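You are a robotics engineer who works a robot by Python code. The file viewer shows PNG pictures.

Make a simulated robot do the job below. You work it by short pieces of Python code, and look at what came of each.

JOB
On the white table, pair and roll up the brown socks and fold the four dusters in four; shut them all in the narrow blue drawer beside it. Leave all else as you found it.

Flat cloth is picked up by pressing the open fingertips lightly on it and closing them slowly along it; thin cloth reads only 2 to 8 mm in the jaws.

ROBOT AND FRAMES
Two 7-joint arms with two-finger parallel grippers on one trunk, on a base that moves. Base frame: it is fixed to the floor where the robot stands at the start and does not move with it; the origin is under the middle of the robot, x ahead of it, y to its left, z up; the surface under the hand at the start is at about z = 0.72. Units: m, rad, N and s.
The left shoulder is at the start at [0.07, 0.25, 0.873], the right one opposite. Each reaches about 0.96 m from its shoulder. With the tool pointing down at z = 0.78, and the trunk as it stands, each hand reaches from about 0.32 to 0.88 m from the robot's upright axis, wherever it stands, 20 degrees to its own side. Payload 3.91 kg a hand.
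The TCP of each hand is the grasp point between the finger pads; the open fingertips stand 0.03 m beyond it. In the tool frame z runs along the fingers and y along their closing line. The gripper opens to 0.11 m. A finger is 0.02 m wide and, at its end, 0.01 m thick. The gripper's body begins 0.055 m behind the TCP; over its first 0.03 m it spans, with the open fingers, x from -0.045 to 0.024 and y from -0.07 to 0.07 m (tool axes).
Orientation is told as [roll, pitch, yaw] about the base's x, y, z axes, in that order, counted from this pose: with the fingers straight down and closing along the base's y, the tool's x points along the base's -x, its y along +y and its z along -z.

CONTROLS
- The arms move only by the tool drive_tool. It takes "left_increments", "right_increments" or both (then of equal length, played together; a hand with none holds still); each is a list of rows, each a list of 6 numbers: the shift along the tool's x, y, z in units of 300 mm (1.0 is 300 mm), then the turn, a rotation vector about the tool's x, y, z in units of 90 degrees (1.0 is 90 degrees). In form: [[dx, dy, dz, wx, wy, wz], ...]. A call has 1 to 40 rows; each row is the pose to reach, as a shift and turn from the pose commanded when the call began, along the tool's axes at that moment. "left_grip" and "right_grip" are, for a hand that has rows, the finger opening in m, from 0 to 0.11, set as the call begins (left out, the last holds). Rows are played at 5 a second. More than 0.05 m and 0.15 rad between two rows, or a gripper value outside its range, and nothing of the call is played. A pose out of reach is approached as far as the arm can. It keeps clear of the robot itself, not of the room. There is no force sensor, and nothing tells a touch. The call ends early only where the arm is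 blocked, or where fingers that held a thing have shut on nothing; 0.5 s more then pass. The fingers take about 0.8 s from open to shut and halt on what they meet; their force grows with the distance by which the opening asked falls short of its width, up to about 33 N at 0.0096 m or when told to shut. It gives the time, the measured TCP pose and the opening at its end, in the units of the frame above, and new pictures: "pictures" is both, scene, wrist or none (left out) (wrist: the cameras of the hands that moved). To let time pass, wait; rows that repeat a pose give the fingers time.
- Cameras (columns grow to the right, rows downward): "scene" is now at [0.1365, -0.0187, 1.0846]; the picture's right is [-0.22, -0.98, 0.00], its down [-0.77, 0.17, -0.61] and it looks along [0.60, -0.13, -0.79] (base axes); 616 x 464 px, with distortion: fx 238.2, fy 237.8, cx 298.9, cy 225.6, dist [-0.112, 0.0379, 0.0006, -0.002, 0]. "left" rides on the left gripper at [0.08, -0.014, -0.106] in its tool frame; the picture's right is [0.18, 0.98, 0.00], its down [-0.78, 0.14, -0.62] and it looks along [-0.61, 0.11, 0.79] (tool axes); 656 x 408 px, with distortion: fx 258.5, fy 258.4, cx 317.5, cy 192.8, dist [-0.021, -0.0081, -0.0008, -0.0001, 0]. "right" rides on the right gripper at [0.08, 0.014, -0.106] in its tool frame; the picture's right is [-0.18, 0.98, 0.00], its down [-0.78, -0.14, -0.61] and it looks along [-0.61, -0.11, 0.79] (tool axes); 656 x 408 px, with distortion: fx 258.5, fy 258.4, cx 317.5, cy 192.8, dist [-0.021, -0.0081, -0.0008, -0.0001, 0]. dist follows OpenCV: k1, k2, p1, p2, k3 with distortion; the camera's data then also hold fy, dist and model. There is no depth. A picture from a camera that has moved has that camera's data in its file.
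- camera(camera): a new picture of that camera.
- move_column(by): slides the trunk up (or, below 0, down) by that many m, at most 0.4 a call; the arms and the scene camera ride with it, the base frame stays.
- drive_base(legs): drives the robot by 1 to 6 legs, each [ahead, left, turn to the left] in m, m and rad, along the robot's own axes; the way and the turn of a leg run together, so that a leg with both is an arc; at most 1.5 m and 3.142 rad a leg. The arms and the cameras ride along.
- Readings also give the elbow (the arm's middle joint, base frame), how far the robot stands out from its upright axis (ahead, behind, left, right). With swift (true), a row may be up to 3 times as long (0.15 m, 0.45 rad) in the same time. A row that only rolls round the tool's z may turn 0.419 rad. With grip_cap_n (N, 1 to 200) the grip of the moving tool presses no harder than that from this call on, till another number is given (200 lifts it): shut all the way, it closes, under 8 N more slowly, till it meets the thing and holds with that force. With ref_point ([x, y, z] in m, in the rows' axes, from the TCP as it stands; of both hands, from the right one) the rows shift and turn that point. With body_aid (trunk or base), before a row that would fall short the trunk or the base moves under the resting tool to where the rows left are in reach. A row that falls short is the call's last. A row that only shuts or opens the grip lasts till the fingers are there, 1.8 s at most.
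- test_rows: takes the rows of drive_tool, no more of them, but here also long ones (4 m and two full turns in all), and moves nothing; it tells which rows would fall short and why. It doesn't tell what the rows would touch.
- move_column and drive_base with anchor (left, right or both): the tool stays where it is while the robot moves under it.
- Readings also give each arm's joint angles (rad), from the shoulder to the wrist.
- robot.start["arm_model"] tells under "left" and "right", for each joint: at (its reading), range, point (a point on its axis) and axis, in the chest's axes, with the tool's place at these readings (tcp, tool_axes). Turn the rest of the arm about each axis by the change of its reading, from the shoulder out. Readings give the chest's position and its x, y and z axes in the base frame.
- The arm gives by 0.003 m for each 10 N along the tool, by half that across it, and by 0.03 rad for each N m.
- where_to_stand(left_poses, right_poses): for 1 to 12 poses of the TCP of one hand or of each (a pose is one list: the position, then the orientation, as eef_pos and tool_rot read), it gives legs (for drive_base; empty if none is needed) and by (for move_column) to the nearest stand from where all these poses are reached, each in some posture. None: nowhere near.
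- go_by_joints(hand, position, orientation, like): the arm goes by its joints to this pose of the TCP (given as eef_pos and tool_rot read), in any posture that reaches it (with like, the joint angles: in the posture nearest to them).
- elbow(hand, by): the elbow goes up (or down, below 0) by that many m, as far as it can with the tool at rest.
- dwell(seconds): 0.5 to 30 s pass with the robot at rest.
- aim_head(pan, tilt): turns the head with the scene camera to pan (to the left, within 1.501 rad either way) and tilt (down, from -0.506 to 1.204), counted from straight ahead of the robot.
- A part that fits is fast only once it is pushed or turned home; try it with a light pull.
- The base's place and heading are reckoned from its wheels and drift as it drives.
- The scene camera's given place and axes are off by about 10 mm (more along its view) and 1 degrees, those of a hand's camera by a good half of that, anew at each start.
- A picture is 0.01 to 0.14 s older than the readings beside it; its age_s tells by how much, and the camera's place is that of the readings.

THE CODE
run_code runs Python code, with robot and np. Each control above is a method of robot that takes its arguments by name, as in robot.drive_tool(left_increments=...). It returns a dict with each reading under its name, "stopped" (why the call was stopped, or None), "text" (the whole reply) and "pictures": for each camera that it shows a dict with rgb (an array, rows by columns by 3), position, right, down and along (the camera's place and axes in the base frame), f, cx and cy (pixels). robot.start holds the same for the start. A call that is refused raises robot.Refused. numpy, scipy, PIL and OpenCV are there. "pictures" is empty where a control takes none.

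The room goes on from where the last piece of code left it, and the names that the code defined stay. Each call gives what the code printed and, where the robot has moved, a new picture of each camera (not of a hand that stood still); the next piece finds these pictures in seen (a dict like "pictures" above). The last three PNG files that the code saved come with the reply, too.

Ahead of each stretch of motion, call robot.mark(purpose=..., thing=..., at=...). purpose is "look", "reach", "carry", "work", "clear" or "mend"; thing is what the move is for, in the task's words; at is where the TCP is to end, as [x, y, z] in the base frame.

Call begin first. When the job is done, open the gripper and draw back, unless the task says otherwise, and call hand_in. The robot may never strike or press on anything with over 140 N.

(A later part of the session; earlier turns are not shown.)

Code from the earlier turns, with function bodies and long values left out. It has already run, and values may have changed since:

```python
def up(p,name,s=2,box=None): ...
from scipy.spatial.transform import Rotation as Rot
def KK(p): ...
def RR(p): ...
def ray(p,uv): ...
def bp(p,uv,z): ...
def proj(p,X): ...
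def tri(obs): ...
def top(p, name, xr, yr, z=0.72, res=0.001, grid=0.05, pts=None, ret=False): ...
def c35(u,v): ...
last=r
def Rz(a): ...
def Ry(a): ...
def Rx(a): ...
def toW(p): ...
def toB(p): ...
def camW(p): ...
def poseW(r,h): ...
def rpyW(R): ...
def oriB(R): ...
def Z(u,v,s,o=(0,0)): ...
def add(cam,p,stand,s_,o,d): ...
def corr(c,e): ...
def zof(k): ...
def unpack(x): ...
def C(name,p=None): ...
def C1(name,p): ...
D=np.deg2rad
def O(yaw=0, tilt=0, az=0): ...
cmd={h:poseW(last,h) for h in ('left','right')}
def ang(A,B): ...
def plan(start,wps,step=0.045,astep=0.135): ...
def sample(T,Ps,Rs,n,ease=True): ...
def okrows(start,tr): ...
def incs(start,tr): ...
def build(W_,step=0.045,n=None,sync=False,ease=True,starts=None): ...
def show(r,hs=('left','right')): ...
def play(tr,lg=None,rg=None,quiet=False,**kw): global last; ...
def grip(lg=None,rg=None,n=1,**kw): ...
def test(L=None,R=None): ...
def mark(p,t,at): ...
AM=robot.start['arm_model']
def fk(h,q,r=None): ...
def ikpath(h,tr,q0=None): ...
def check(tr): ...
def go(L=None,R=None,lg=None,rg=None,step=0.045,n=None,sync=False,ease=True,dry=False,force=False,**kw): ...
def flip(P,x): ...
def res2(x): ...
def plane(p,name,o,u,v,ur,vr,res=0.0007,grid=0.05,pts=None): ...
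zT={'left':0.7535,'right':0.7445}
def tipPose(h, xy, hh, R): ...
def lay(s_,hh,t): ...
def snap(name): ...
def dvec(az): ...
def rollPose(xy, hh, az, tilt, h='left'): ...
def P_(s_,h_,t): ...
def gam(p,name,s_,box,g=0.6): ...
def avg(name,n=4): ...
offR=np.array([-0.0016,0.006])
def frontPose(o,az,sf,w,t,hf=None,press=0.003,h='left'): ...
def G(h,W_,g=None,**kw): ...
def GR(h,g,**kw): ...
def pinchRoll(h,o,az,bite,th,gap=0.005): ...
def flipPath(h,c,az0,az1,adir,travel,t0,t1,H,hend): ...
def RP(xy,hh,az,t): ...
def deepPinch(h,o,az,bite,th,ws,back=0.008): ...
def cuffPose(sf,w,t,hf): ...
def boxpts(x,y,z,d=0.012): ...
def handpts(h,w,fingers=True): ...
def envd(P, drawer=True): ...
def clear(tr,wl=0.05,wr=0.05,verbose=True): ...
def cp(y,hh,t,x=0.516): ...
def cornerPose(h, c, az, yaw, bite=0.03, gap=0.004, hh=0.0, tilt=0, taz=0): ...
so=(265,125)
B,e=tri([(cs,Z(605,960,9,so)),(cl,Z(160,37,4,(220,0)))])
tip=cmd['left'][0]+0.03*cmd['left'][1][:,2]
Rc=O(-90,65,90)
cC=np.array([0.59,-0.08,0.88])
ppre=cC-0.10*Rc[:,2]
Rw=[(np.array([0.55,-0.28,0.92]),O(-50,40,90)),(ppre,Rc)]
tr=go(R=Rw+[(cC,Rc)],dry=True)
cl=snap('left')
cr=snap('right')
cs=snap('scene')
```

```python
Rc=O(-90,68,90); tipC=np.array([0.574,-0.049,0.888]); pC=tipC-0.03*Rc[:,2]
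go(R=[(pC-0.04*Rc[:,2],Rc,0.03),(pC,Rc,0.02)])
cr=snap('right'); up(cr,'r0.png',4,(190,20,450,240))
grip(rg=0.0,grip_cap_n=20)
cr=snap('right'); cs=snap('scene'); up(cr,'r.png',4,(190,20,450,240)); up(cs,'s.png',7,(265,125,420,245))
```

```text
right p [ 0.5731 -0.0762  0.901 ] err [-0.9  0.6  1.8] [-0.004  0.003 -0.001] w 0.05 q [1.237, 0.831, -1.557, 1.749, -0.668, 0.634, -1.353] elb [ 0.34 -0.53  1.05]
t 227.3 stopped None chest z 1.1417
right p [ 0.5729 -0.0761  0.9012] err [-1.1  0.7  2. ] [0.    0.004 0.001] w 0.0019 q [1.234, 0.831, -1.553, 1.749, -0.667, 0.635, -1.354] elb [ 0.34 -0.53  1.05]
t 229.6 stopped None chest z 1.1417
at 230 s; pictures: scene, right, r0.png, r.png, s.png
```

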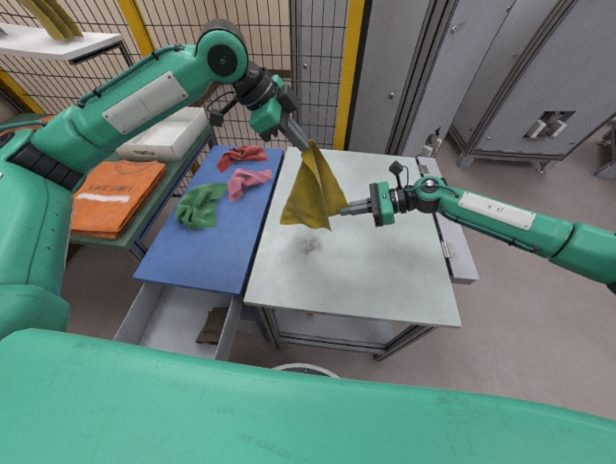

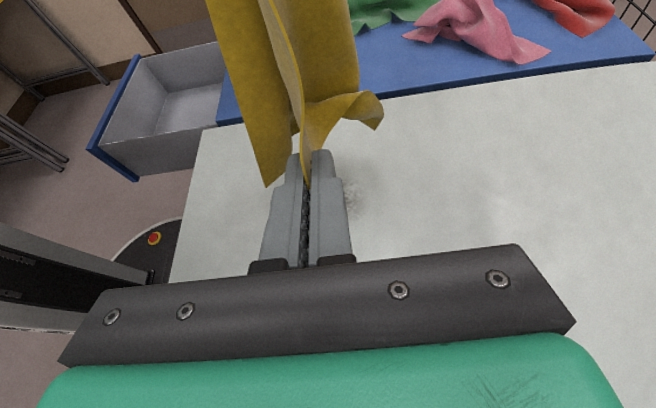

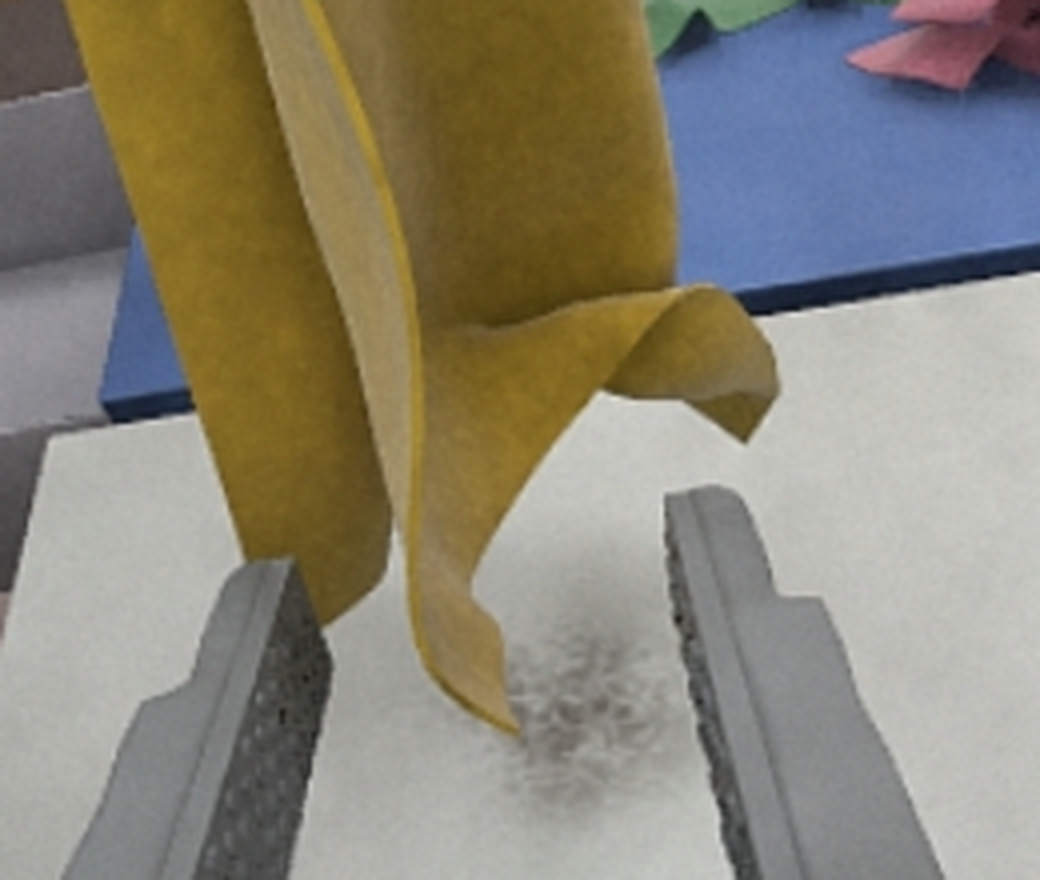

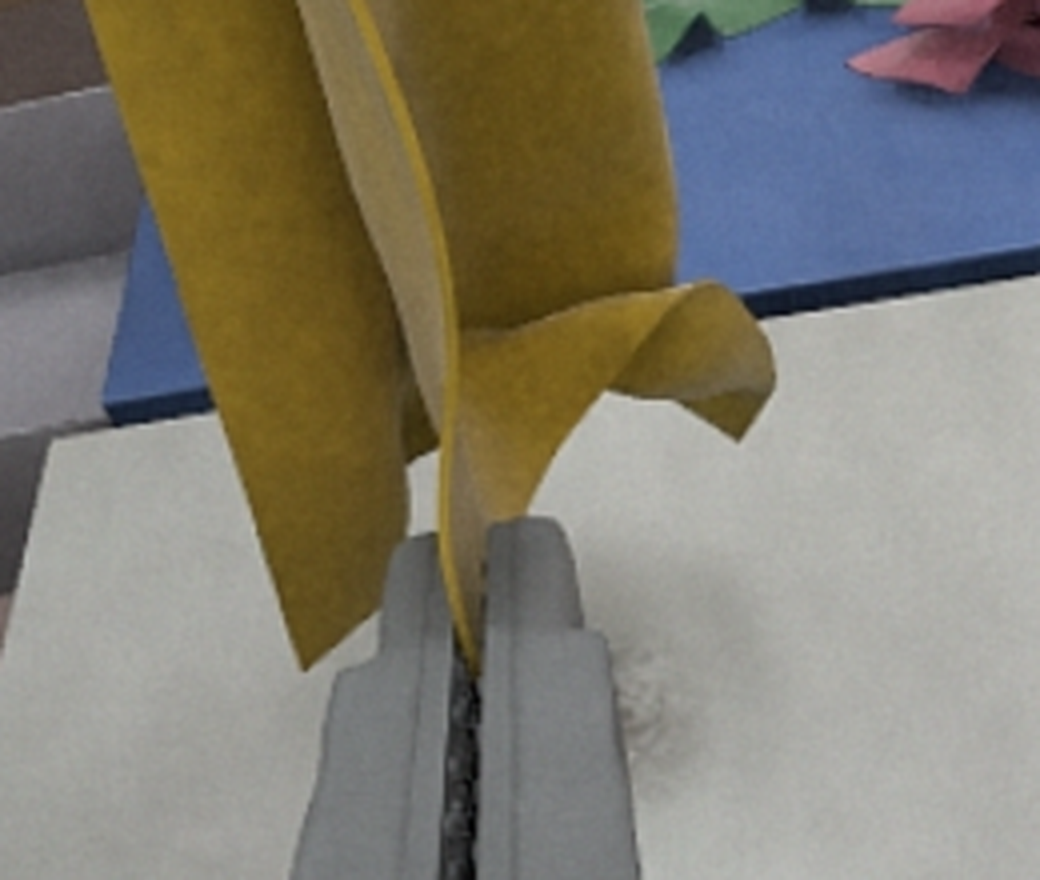

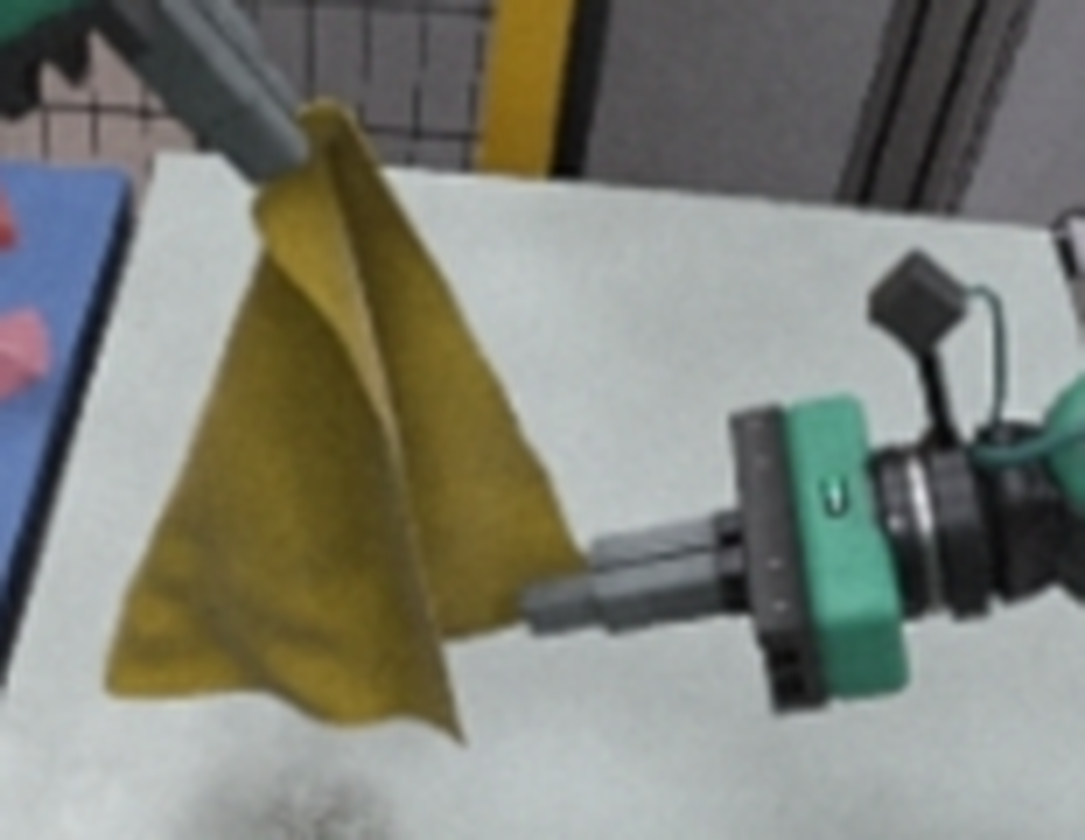

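```python
def TP(h,x,y,hh,R):
    # fingertip centre at scene coords (x,y), hh above the table
    xy=np.array([x,y])-(np.array(offR)[:2] if h=='left' else 0)
    return tipPose(h,xy,hh,R),R
def tipOf(h):
    p,R=cmd[h]; t=p+0.03*R[:,2]; xy=t[:2]+(np.array(offR)[:2] if h=='left' else 0); return np.r_[xy,t[2]-(zT[h]-0.03)]
def lean(yaw,tx,ty):
    # fingers point tx deg toward +x after being leaned ty deg toward +y
    return Ry(-D(tx))@O(yaw,abs(ty),90 if ty>=0 else 270)
print(tipOf('left'),tipOf('right'))
yc=-0.03; hw=0.114
Lw=[TP('left',0.53,0.075,0.345,lean(-90,6,-32)),TP('left',0.46,yc+hw,0.30,lean(-90,0,-28))]
Rw=[TP('right',0.535,-0.115,0.255,lean(-90,0,42)),TP('right',0.46,yc-hw,0.30,lean(-90,0,14))]
tr=go(L=Lw,R=Rw,sync=True,dry=True,step=0.03); clear(tr,0.004,0.004)
print([round(np.linalg.norm(a[0]+0.03*a[1][:,2]-b[0]-0.03*b[1][:,2]+[0,0.006,-0.009]),3) for a,b in zip(tr['left'],tr['right'])])
mark('work','yellow duster: stretch its edge',Lw[-1][0])
play(tr)
cs=snap('scene'); cr=snap('right'); cl=snap('left')
up(cs,'s.png',4,(200,100,450,320)); up(cr,'r.png',1.5); up(cl,'l.png',1.5)
```

```text
[0.5643 0.0498 0.3619] [ 0.574  -0.049   0.1735]
9 every row is in reach
hands 0.161 @ 8 | body-env L,R [0.371 0.173] [8 0] | all-env L,R [0.303 0.17 ] [8 0] n 9
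[np.float64(0.209), np.float64(0.204), np.float64(0.204), np.float64(0.208), np.float64(0.211), np.float64(0.214), np.float64(0.218), np.float64(0.225), np.float64(0.228)]
left p [0.4598 0.0928 1.051 ] err [-1.8  0.7  1. ] [-0.001 -0.002  0.001] w 0.0019 q [1.443, 0.806, -1.187, 2.166, 1.759, -1.381, -0.211] elb [0.36 0.52 1.11]
right p [ 0.4595 -0.1503  1.0445] err [-0.5  0.9  0.9] [-0.001  0.    -0.005] w 0.0019 q [2.101, 0.84, -1.927, 2.166, -1.173, 1.194, -0.347] elb [ 0.32 -0.54  1.28]
t 232.1 stopped None chest z 1.1419
at 234 s; pictures: scene, right, left, s.png, r.png, l.png
```

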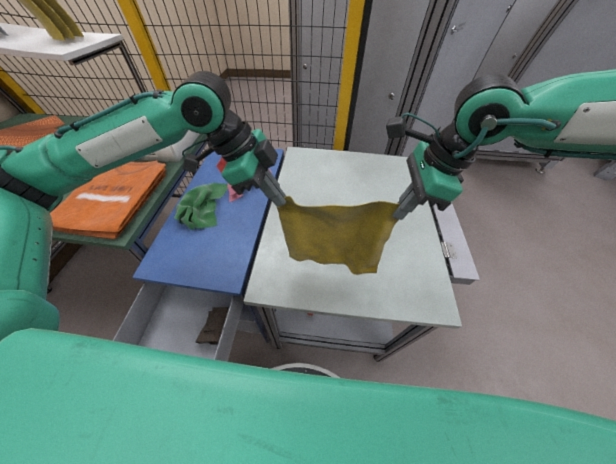

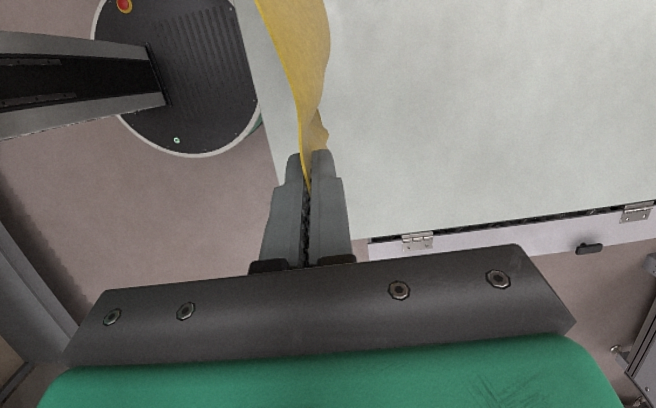

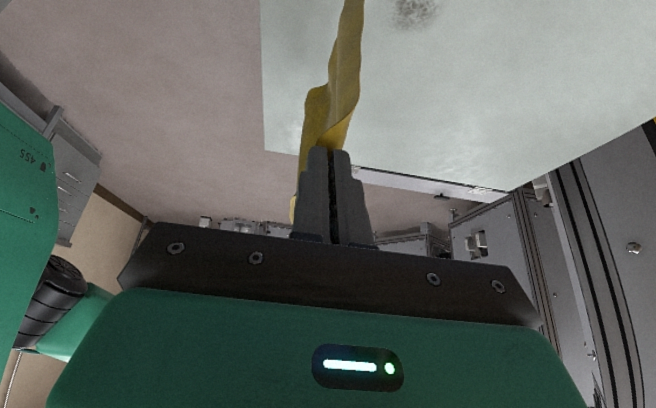

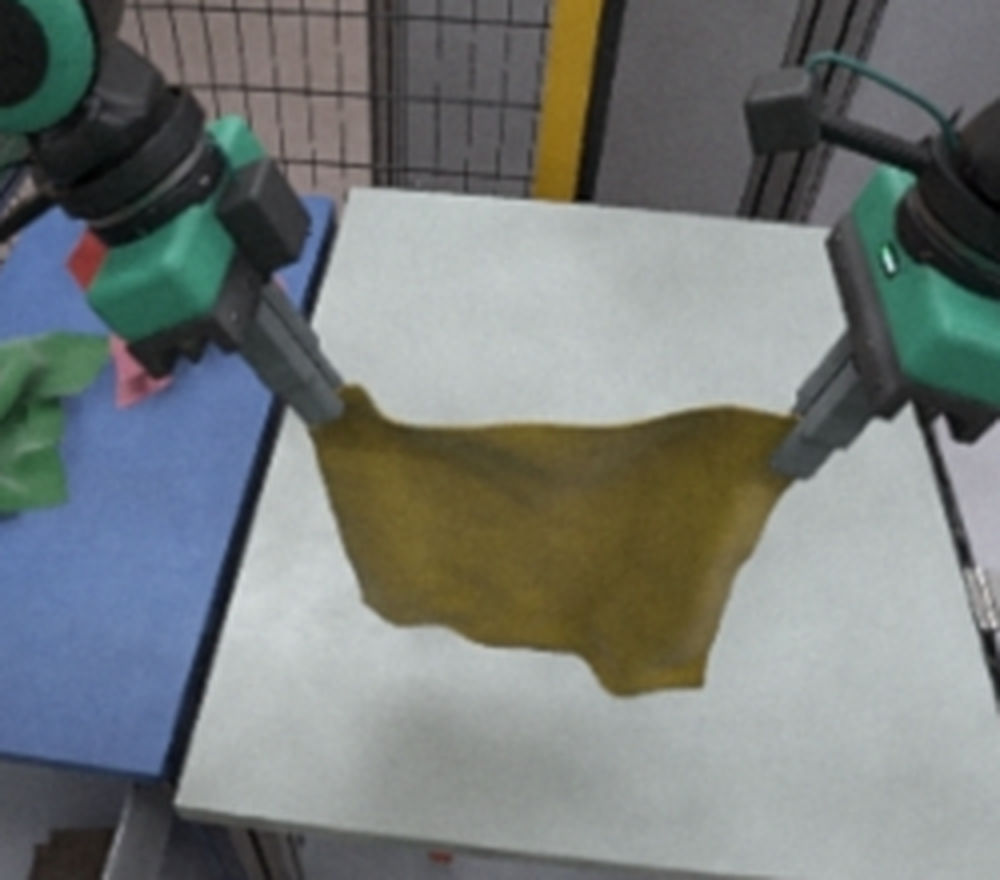

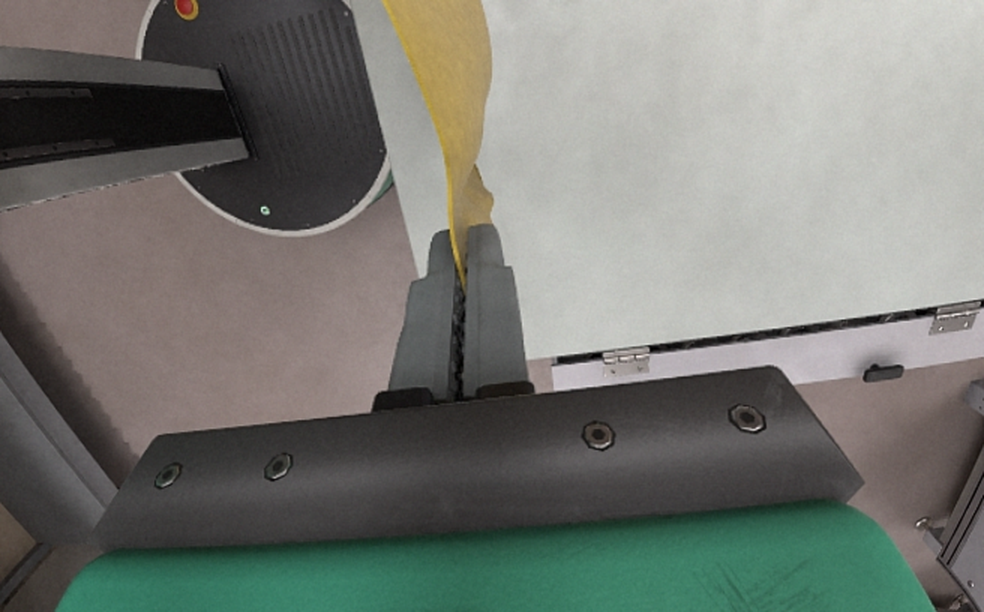

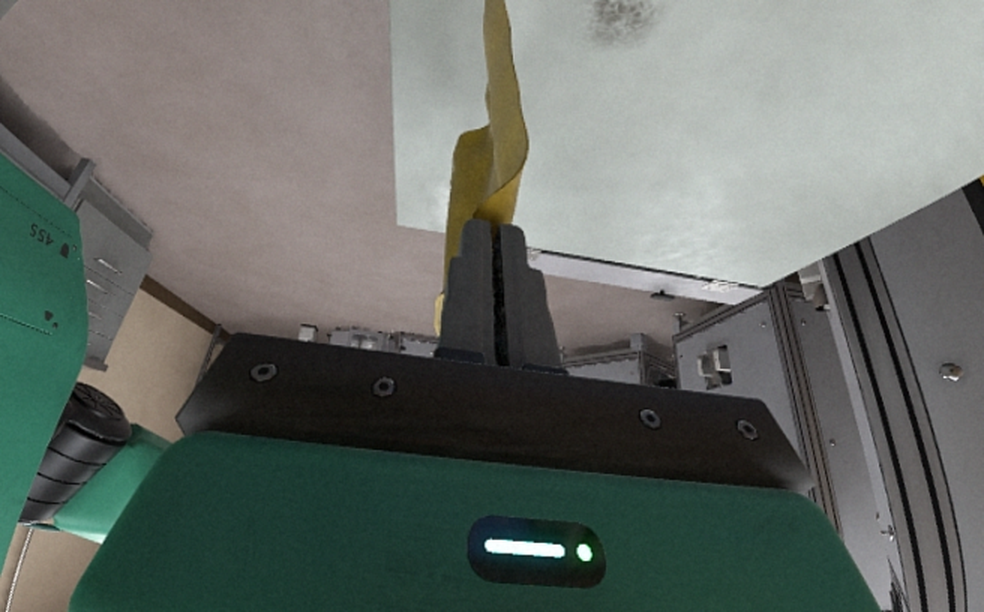

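```python
cs=snap('scene'); cl=snap('left'); cr=snap('right')
plane(cs,'p.png',(0.46,0,0),(0,-1,0),(0,0,1),(-0.16,0.22),(0.70,1.08),res=0.0005,grid=0.02)
up(cl,'l.png',4,(250,0,410,240)); up(cr,'r.png',4,(230,0,390,240))
```

```text
at 237 s; pictures: p.png, l.png, r.png
```

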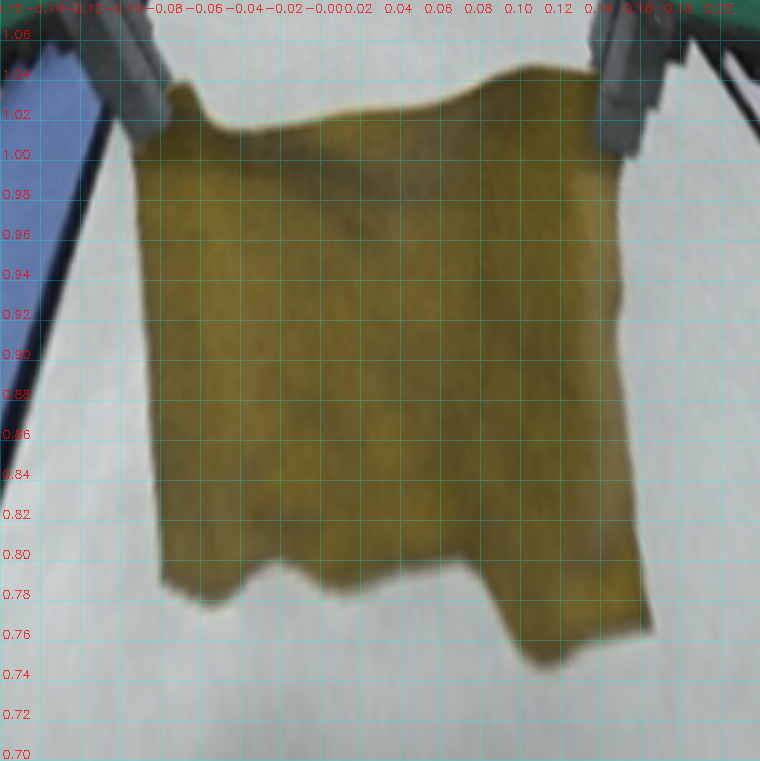

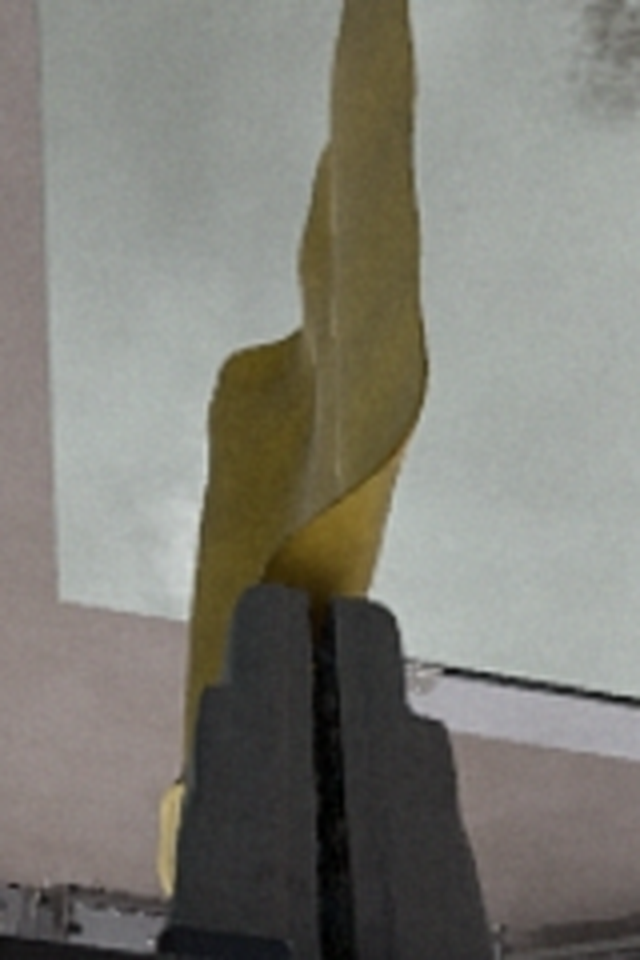

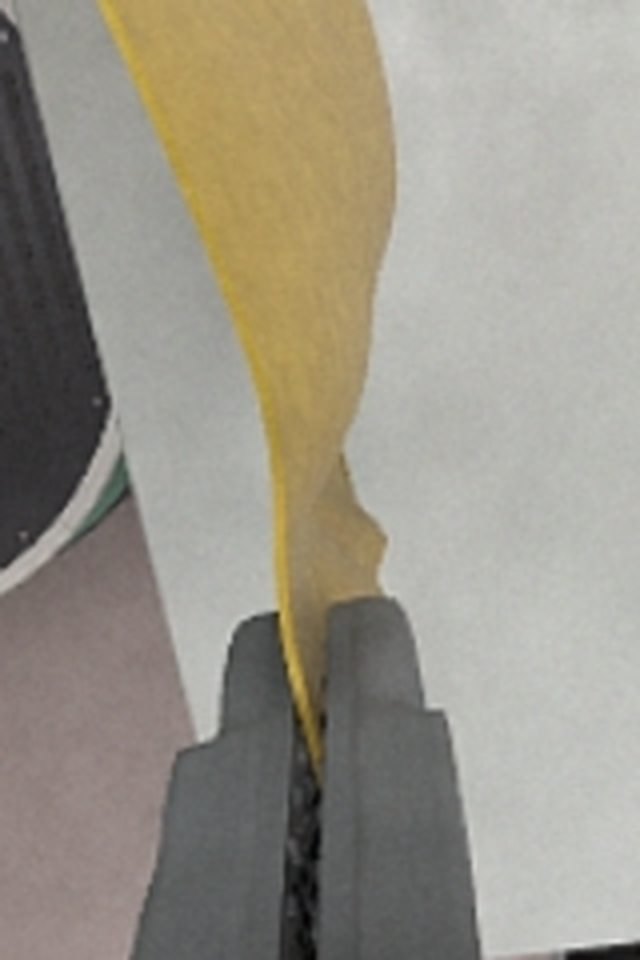

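```python
def both(x,hh,tx,yc,hw,tl=-12,trr=4,dx=0.0,st=None):
    a=TP('left',x+dx,yc+hw,hh,lean(-90,tx,tl)); b=TP('right',x-dx,yc-hw,hh,lean(-90,tx,trr))
    return ((*a,st),(*b,st)) if st else (a,b)
def go2(ws,**kw): return go(L=[w[0] for w in ws],R=[w[1] for w in ws],sync=True,**kw)
hw=0.118; yc=-0.005
ws=[both(0.452,0.25,0,-0.012,0.117,-20,8,st=0.025),both(0.495,0.205,-4,yc,hw,st=0.03),both(0.56,0.15,-6,yc,hw,st=0.035),both(0.618,0.105,0,yc,hw,st=0.03)]
tr=go2(ws,dry=True); clear(tr,0.004,0.004)
mark('work','yellow duster: lay half of it flat for the first fold',ws[-1][0][0])
play(tr)
cs=avg('scene',2); cr=snap('right'); cl=snap('left')
top(cs,'ts.png',(0.38,0.70),(-0.2,0.2),z=0.717,res=0.0004,grid=0.02); up(cr,'r.png',1.5); up(cl,'l.png',1.5)
```

```text
11 every row is in reach
hands 0.116 @ 5 | body-env L,R [0.191 0.185] [10 10] | all-env L,R [0.11  0.103] [10 10] n 11
left p [0.6183 0.1127 0.8589] err [-1.3 -0.5  1.1] [-0.004  0.    -0.003] w 0.0019 q [1.304, 0.595, -1.438, 1.623, 1.461, -1.382, -0.572] elb [0.4  0.46 1.05]
right p [ 0.6175 -0.1244  0.8512] err [-0.5  0.7  1.8] [ 0.    -0.    -0.003] w 0.0019 q [1.749, 0.48, -2.089, 1.613, -1.382, 1.072, -0.527] elb [ 0.43 -0.42  1.2 ]
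t 240.0 stopped None chest z 1.1426
at 240 s; pictures: scene, right, left, ts.png, r.png, l.png
```

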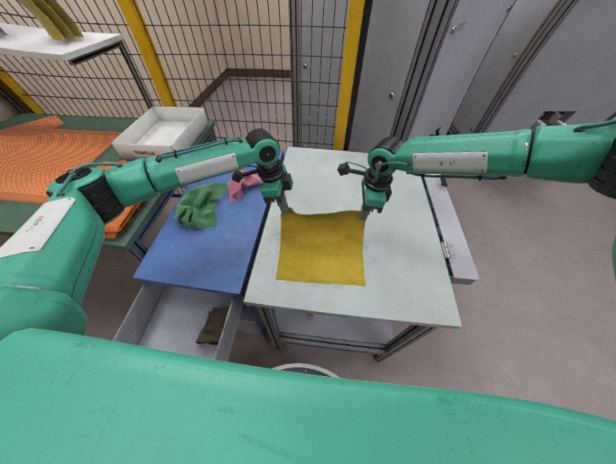

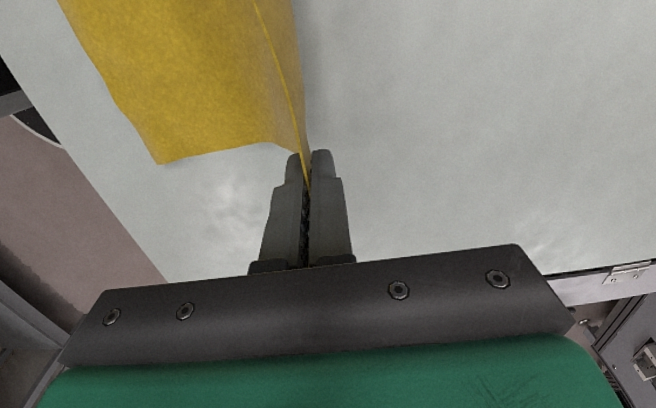

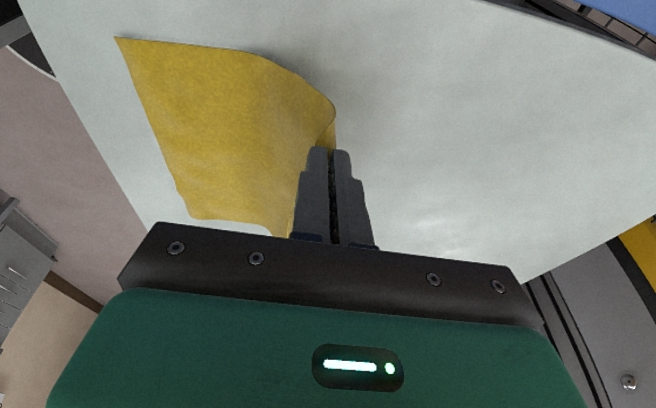

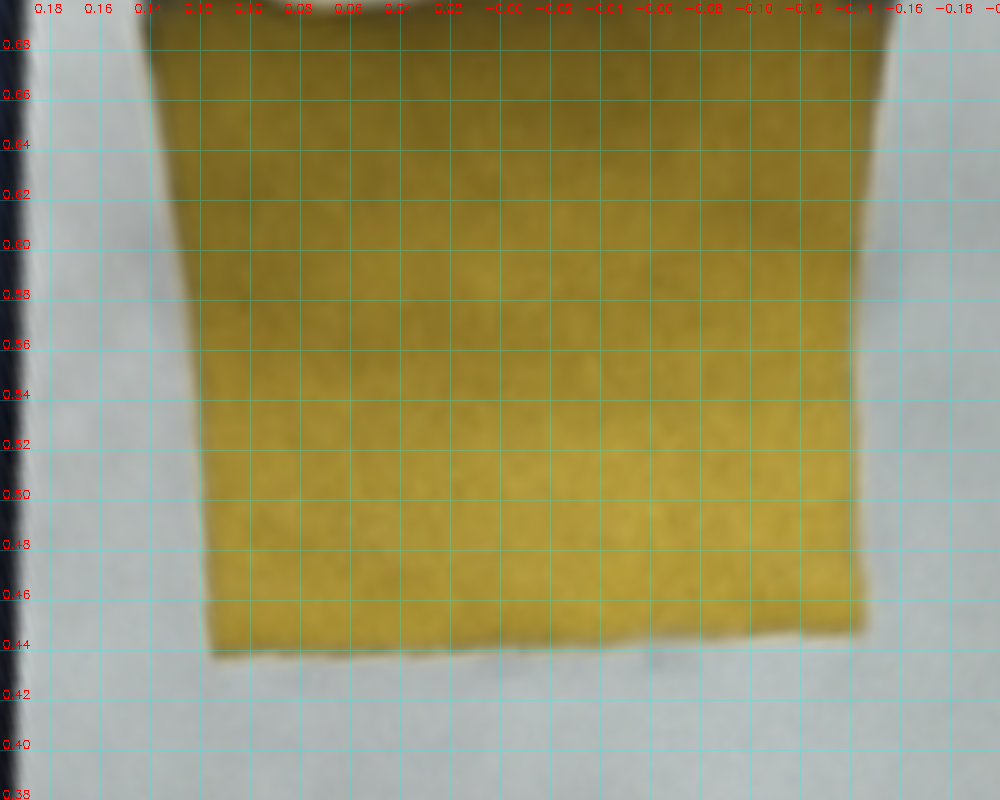

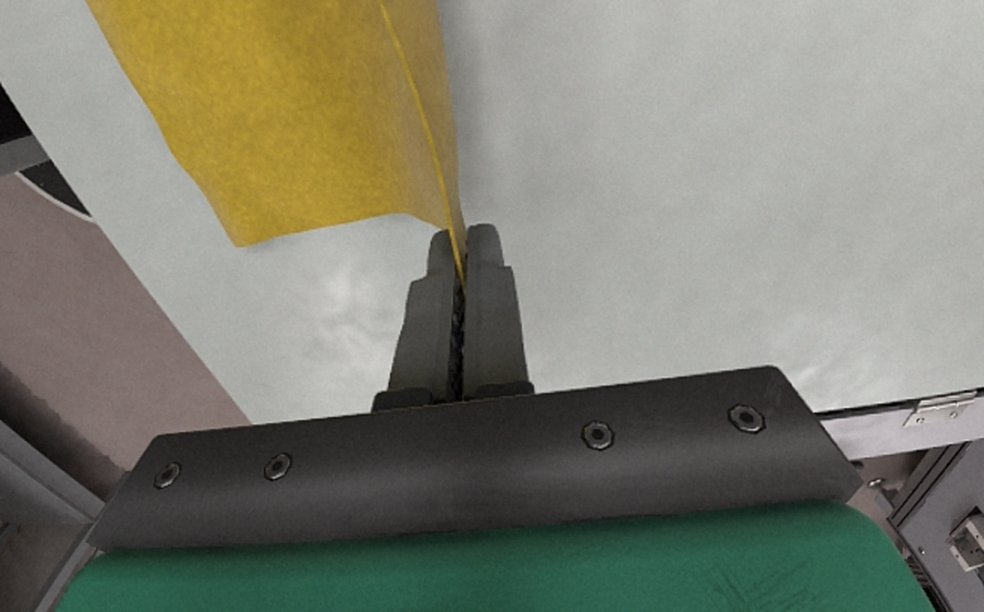

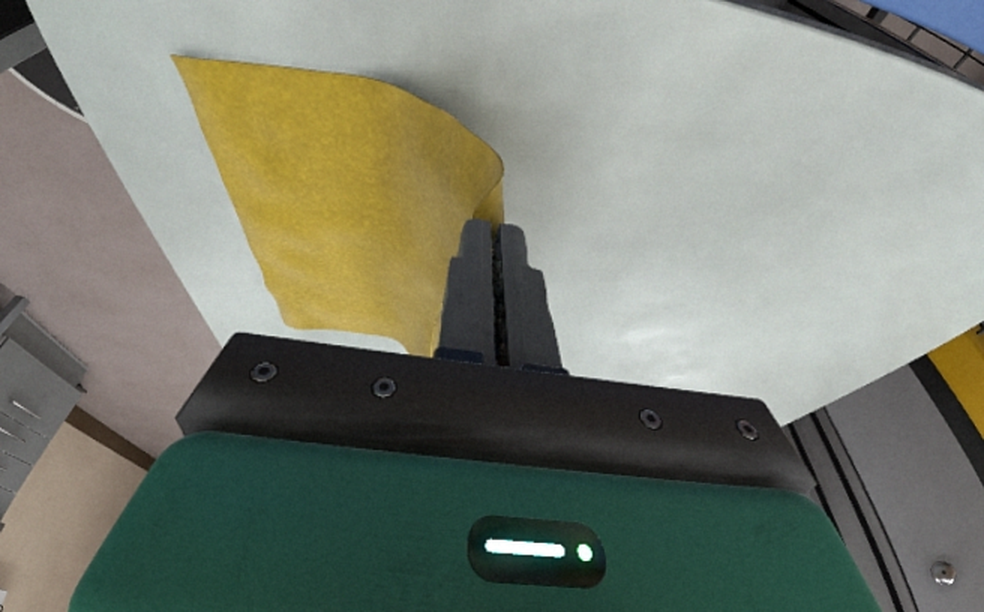

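```python
print(bp(cl,Z(172,55,1.5),0.726),bp(cr,Z(237,246,1.5),0.718))
def pair(pL,pR,hh,tx,tl=-12,trr=4,st=None):
    a=TP('left',pL[0],pL[1],hh,lean(-90,tx,tl)); b=TP('right',pR[0],pR[1],hh,lean(-90,tx,trr))
    return ((*a,st),(*b,st)) if st else (a,b)
eL=np.array([0.450,0.106]); eR=np.array([0.469,-0.133])
ws=[pair(eL+[0.112,0.003],eR+[0.105,0.003],0.094,12,st=0.03),pair(eL+[0.048,0.001],eR+[0.046,0.001],0.062,29,st=0.03),pair(eL+[0.008,0],eR+[0.008,0],0.027,39,st=0.02),pair(eL,eR,0.014,42,st=0.012)]
tr=go2(ws,dry=True); clear(tr,0.004,0.004)
mark('work','yellow duster: first fold',ws[-1][0][0])
play(tr)
cs=avg('scene',2); cr=snap('right'); cl=snap('left')
top(cs,'ts.png',(0.38,0.70),(-0.2,0.2),z=0.719,res=0.0004,grid=0.02); up(cr,'r.png',3,(150,0,480,260)); up(cl,'l.png',3,(150,0,480,260))
```

```text
[0.4434 0.1099 0.726 ] [ 0.4497 -0.1448  0.718 ]
11 right hand would fall short: row 10, 11 (row 10: joint 3, 5 at its end (1 is at the shoulder); short by 0.006 m and 0.017 rad; another posture of the arm reaches the last pose; with body_aid the robot looks for a place from which the rows are in reach)
hands 0.117 @ 0 | body-env L,R [0.035 0.026] [10 10] | all-env L,R [0.011 0.003] [10 10] n 11
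left p [0.4323 0.1058 0.7644] err [ 0.4 -0.5  5.1] [-0.005  0.012 -0.004] w 0.0019 q [0.916, 0.771, -1.721, 2.306, 0.063, -1.306, 0.108] elb [0.31 0.51 0.96]
right p [ 0.4532 -0.1331  0.7605] err [4.2 2.  9.8] [-0.001  0.034 -0.008] w 0.0019 q [1.695, 0.328, -2.564, 2.262, -2.868, 1.243, 0.913] elb [ 0.45 -0.37  1.17]
t 242.7 stopped None chest z 1.1435
at 243 s; pictures: scene, right, left, ts.png, r.png, l.png
```

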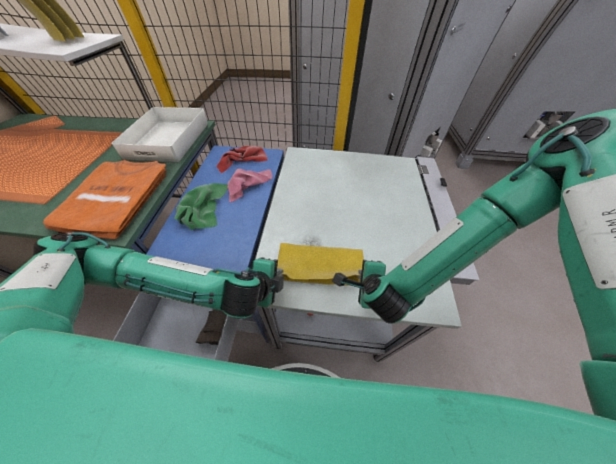

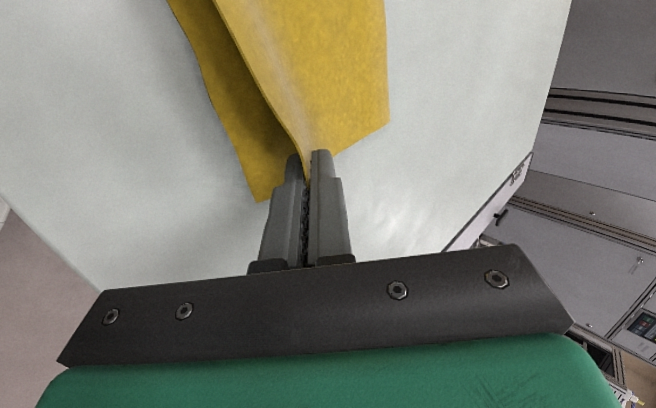

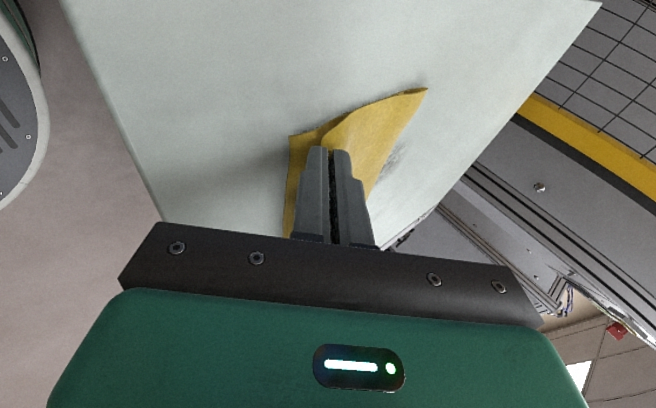

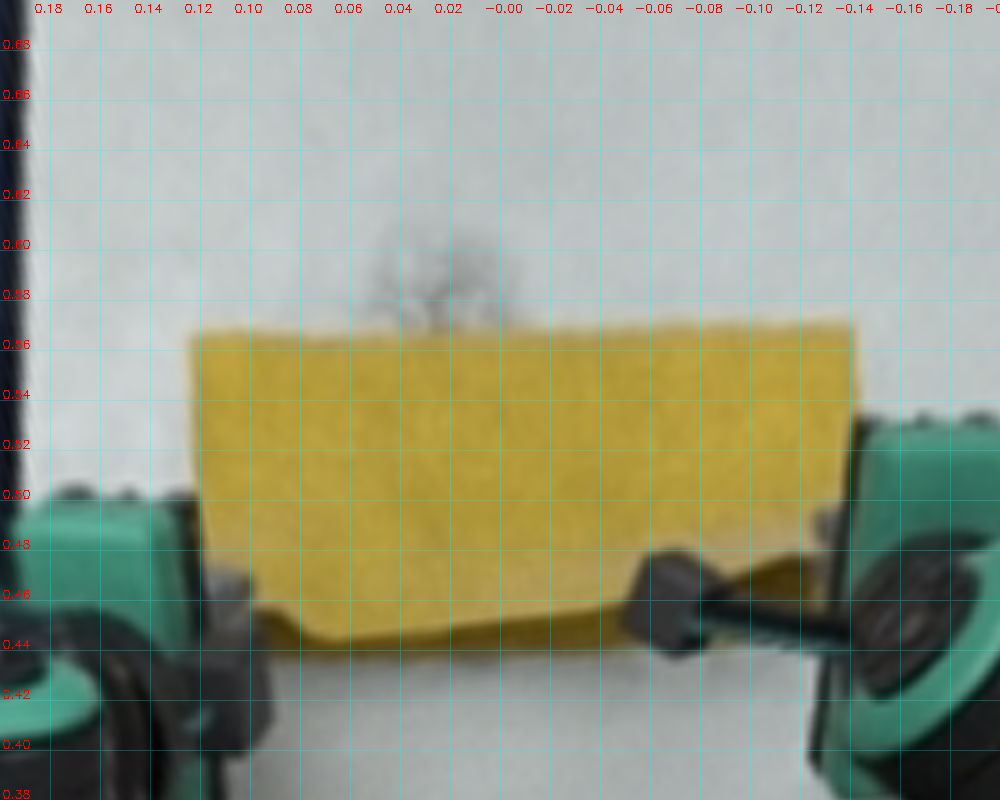

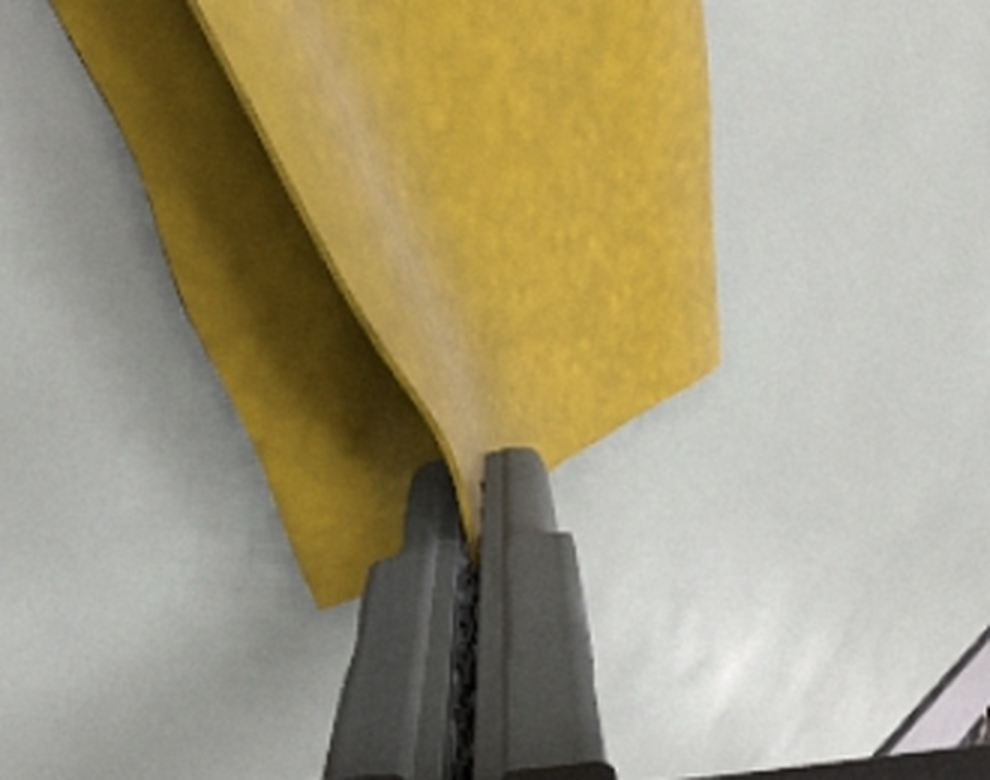

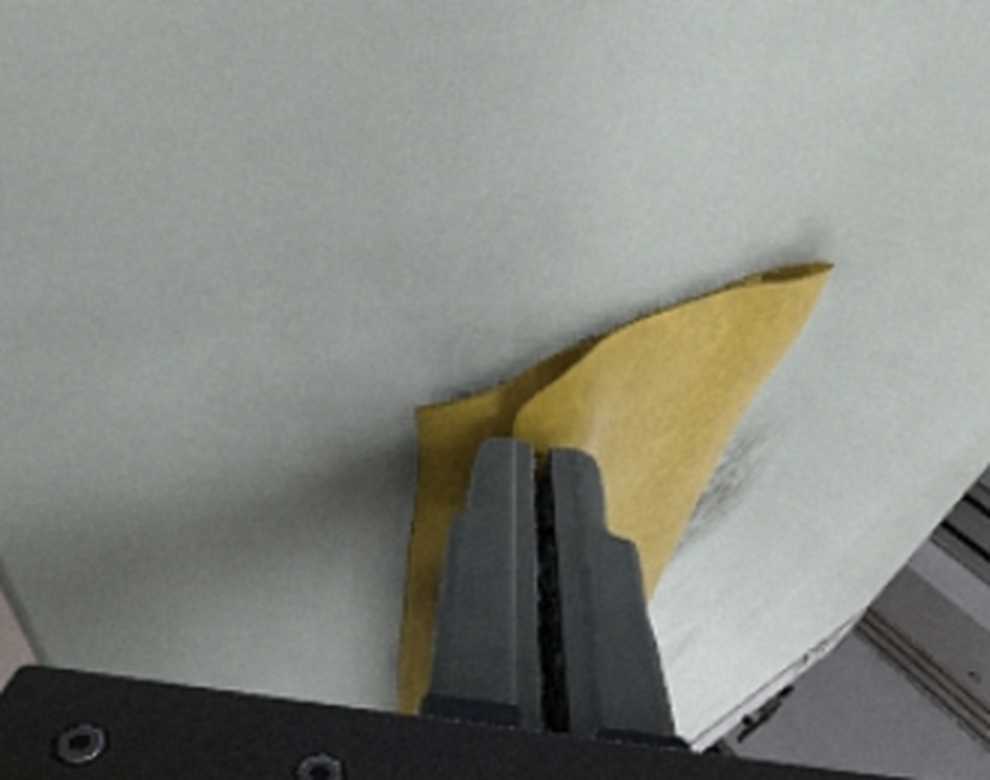

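```python
print(np.round(AM['right']['range'],2).tolist()); print(np.round(AM['left']['range'],2).tolist())
print(last['text'][:600])
def lean2(yaw,ty,tx):
    # leaned tx deg (fingers toward +x) and then ty deg (fingers toward +y) about the x axis
    Rx_=Rot.from_euler('x',ty,degrees=True).as_matrix()
    return Rx_@O(yaw,abs(tx),0 if tx>=0 else 180)
print(lean2(0,-10,10)[:,2],lean2(-180,-10,-10)[:,2])
def backoff(h,d,up_=0.0):
    p,R=cmd[h]; return p-d*R[:,2]+[0,0,up_],R
pre_L=TP('left',0.452,0.107,0.06,lean2(0,-6,9)); pre_R=TP('right',0.553,0.109,0.06,lean2(-180,-6,-9))
Lw=[(*TP('left',eL[0]-0.004,eL[1],0.021,lean(-90,41,-12)),0.005),(*TP('left',eL[0]-0.02,eL[1]+0.003,0.045,lean(-90,35,-12)),0.02),TP('left',0.435,0.125,0.08,lean(-55,22,-14)),pre_L]
Rw=[(*TP('right',eR[0]-0.002,eR[1],0.026,lean(-90,38,4)),0.005),(*TP('right',eR[0]-0.02,eR[1],0.055,lean(-90,30,8)),0.02),TP('right',0.53,-0.07,0.10,lean(-135,6,16)),pre_R]
tr=go(L=Lw,R=Rw,sync=True,dry=True); res=clear(tr,0.034,0.034); print(np.round(res[:,0],3))
for h in tr:
    o=ikpath(h,tr[h]); print(h,np.round(o[-1][0],2),max(a[1] for a in o),np.round(o[-1][2],2))
```

```text
[[-1.15, 2.97], [-0.4, 2.57], [-2.57, 2.57], [0.03, 2.51], [-2.86, 2.86], [-2.01, 2.01], [-3.0, 3.0]]
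[[-1.15, 2.97], [-0.4, 2.57], [-2.57, 2.57], [0.03, 2.51], [-2.86, 2.86], [-2.01, 2.01], [-3.0, 3.0]]
clock: 242.7
left_eef_pos: [0.6394, -0.324, 0.7644]
left_tool_rot: [0.733, -0.162, -1.475]
left_gripper_width: 0.0019
left_joint angles: [0.916, 0.771, -1.721, 2.306, 0.063, -1.306, 0.108]
left_elbow: [0.4222, 0.0419, 0.9579]
right_eef_pos: [0.7162, -0.5511, 0.7605]
right_tool_rot: [0.7, 0.052, -1.295]
right_gripper_width: 0.0019
right_joint angles: [1.695, 0.328, -2.564, 2.262, -2.868, 1.243, 0.913]
right_elbow: [0.7721, -0.7819, 1.174]
right hand out of reach, approached as far as the arm can: row 10 (row 10: joint 3, 5 at its end (1 is at the shoulder); short by 0.006 m and 0.017 rad)
left 
[ 0.1736 -0.171  -0.9698] [-0.1736 -0.171  -0.9698]
21 every row is in reach
hands 0.021 @ 17 | body-env L,R [0.036 0.029] [0 0] | all-env L,R [ 0.002 -0.005] [0 0] n 21
[0.117 0.118 0.118 0.121 0.131 0.134 0.138 0.144 0.154 0.154 0.15  0.147 0.136 0.109 0.076 0.05  0.03  0.021 0.022 0.032 0.038]
left [ 0.85  0.65 -1.21  2.17  0.91 -1.65  1.35] 0.0004761099522783324 [0.32 0.48 0.93]
right [ 1.87 -0.37 -2.56  1.19 -0.56  0.98  0.96] 0.010896114360130986 [ 0.43 -0.1   1.24]
at 243 s; pictures: scene
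```

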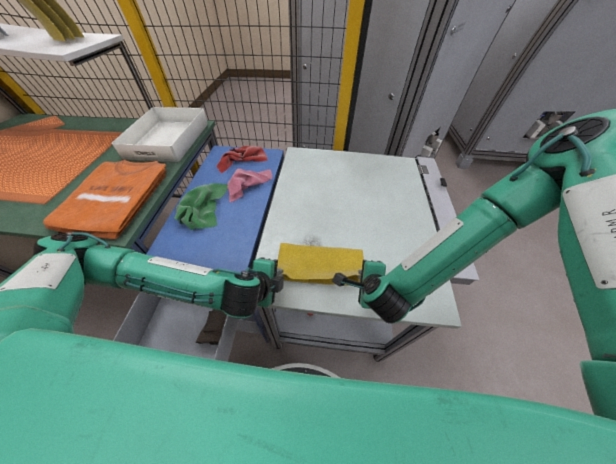

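```python
def fold2path(h,x,y0,y1,yaw,txx,sg,fin=38):
    # sg=-1: from left to right; y0: tips after the pinch; y1: tips at the end
    ym=(y0+y1)/2; r=abs(y1-y0)/2
    return [(*TP(h,x,y0+sg*0.18*r,0.40*r,lean2(yaw,sg*4,txx)),0.025),(*TP(h,x,y0+sg*0.6*r,0.76*r,lean2(yaw,0,txx)),0.035),(*TP(h,x,ym+sg*0.05*r,0.86*r,lean2(yaw,-sg*12,txx)),0.035),
            (*TP(h,x,y1-sg*0.42*r,0.58*r,lean2(yaw,-sg*fin*0.7,txx)),0.03),(*TP(h,x,y1-sg*0.07*r,0.03,lean2(yaw,-sg*fin*0.95,txx)),0.02),(*TP(h,x,y1,0.018,lean2(yaw,-sg*fin,txx)),0.012)]
L2=[TP('left',0.452,0.107,0.002,lean2(0,-6,9))]+fold2path('left',0.455,0.107,-0.128,0,9,-1)
R2=[TP('right',0.553,0.109,0.002,lean2(-180,-6,-9))]+fold2path('right',0.555,0.109,-0.125,-180,-9,-1)
tr=go(L=Lw+L2,R=Rw+R2,sync=True,dry=True); clear(tr,0.01,0.01)
for h in tr:
    o=ikpath(h,tr[h]); print(h,np.round(o[-1][0],2),max(a[1] for a in o),np.round(o[-1][2],2))
# other way: right hand near, left far
LwB=Lw[:2]+[TP('left',0.52,0.03,0.10,lean(-135,6,-14)),TP('left',0.555,-0.128,0.06,lean2(-180,6,-9))]
RwB=Rw[:2]+[TP('right',0.445,-0.145,0.08,lean(-55,20,10)),TP('right',0.461,-0.131,0.06,lean2(0,6,9))]
L2=[TP('left',0.555,-0.128,0.002,lean2(-180,6,-9))]+fold2path('left',0.555,-0.128,0.107,-180,-9,1)
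R2=[TP('right',0.461,-0.131,0.002,lean2(0,6,9))]+fold2path('right',0.455,-0.131,0.104,0,9,1)
tr=go(L=LwB+L2,R=RwB+R2,sync=True,dry=True); clear(tr,0.01,0.01)
for h in tr:
    o=ikpath(h,tr[h]); print(h,np.round(o[-1][0],2),max(a[1] for a in o),np.round(o[-1][2],2))
```

```text
35 every row is in reach
hands 0.014 @ 17 | body-env L,R [0.036 0.029] [0 0] | all-env L,R [0.01  0.001] [ 0 21] n 35
left [ 1.24 -0.37 -1.87  1.17  1.2  -1.96  1.55] 0.0004931251560349077 [0.42 0.09 1.02]
right [ 1.74  0.49 -2.56  1.58 -0.13  0.57 -0.18] 0.010896937948260046 [ 0.43 -0.43  1.19]
33 every row is in reach
hands 0.013 @ 15 | body-env L,R [0.036 0.029] [0 0] | all-env L,R [0.009 0.   ] [19 19] n 33
left [ 1.08  0.73 -1.47  1.59  1.84 -1.01 -2.57] 0.00042124088675109033 [0.35 0.5  1.  ]
right [ 1.46 -0.4  -2.16  1.26 -1.59  1.7  -1.51] 0.010889032821344628 [ 0.43 -0.08  1.09]
at 243 s; pictures: scene
```

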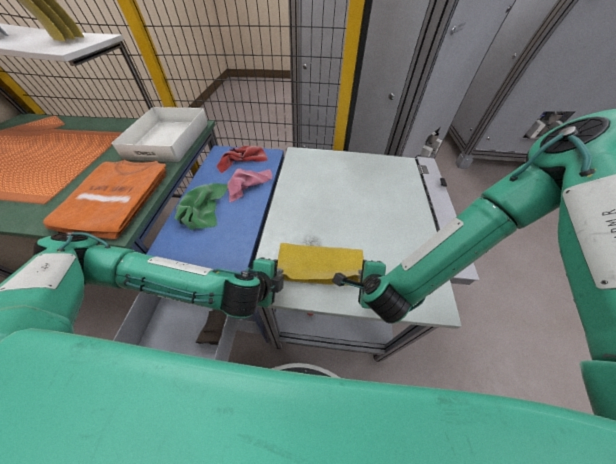

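```python
_play0=play
def safe(tr,**kw):
    t=check(tr)
    if 'every row is in reach' not in t: raise RuntimeError('not played: '+t)
    return play(tr,**kw)
mark('clear','yellow duster, folded once',Lw[1][0])
go(L=Lw[:2],R=Rw[:2],sync=True,lg=0.014,rg=0.014,ease=False)
Lw2=[TP('left',0.432,0.122,0.075,lean(-55,22,-14)),TP('left',0.449,0.11,0.06,lean2(0,-6,10))]
Rw2=[TP('right',0.55,-0.06,0.09,lean(-135,0,16)),TP('right',0.556,0.109,0.06,lean2(-180,-6,-10))]
tr=go(L=Lw2,R=Rw2,sync=True,dry=True); res=clear(tr,0.034,0.034); print(np.round(res[:,0],3))
cs=avg('scene',2); top(cs,'ts0.png',(0.38,0.64),(-0.2,0.2),z=0.719,res=0.0004,grid=0.02)
if res[:,0].min()>0.02:
    mark('reach','left end of the yellow duster',Lw2[-1][0])
    safe(tr,lg=0.034,rg=0.034)
    cs=avg('scene',2); cr=avg('right',2); cl=avg('left',2)
    top(cl,'tl.png',(0.40,0.60),(0.0,0.18),z=0.728,res=0.0003,grid=0.02); top(cr,'tr.png',(0.40,0.60),(0.0,0.18),z=0.72,res=0.0003,grid=0.02)
```

```text
left p [0.4152 0.109  0.7974] err [ 0.4 -0.2  4.9] [-0.003  0.013 -0.005] w 0.0141 q [0.988, 0.792, -1.672, 2.396, 0.298, -1.365, 0.077] elb [0.32 0.52 0.98]
right p [ 0.4399 -0.1362  0.805 ] err [5.7 1.  9.8] [-0.006  0.035 -0.003] w 0.0141 q [1.738, 0.576, -2.365, 2.344, -2.594, 1.063, 0.553] elb [ 0.41 -0.46  1.18]
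t 245.0 stopped None chest z 1.142
17 every row is in reach
hands 0.035 @ 14 | body-env L,R [0.085 0.09 ] [0 0] | all-env L,R [0.036 0.04 ] [0 0] n 17
[0.13  0.126 0.128 0.137 0.151 0.155 0.155 0.154 0.145 0.119 0.089 0.064 0.045 0.036 0.035 0.043 0.047]
left p [0.4469 0.1073 0.8179] err [1.5 0.2 5. ] [-0.004  0.012 -0.001] w 0.034 q [0.86, 0.66, -1.201, 2.197, 0.92, -1.656, 1.36] elb [0.32 0.48 0.93]
right p [0.5675 0.1137 0.808 ] err [6.3 1.6 4.1] [-0.006  0.038 -0.003] w 0.034 q [1.571, -0.131, -2.009, 1.124, -1.21, 1.358, 1.176] elb [ 0.47 -0.18  1.13]
t 248.9 stopped None chest z 1.1414
at 249 s; pictures: scene, right, left, ts0.png, tl.png, tr.png
```

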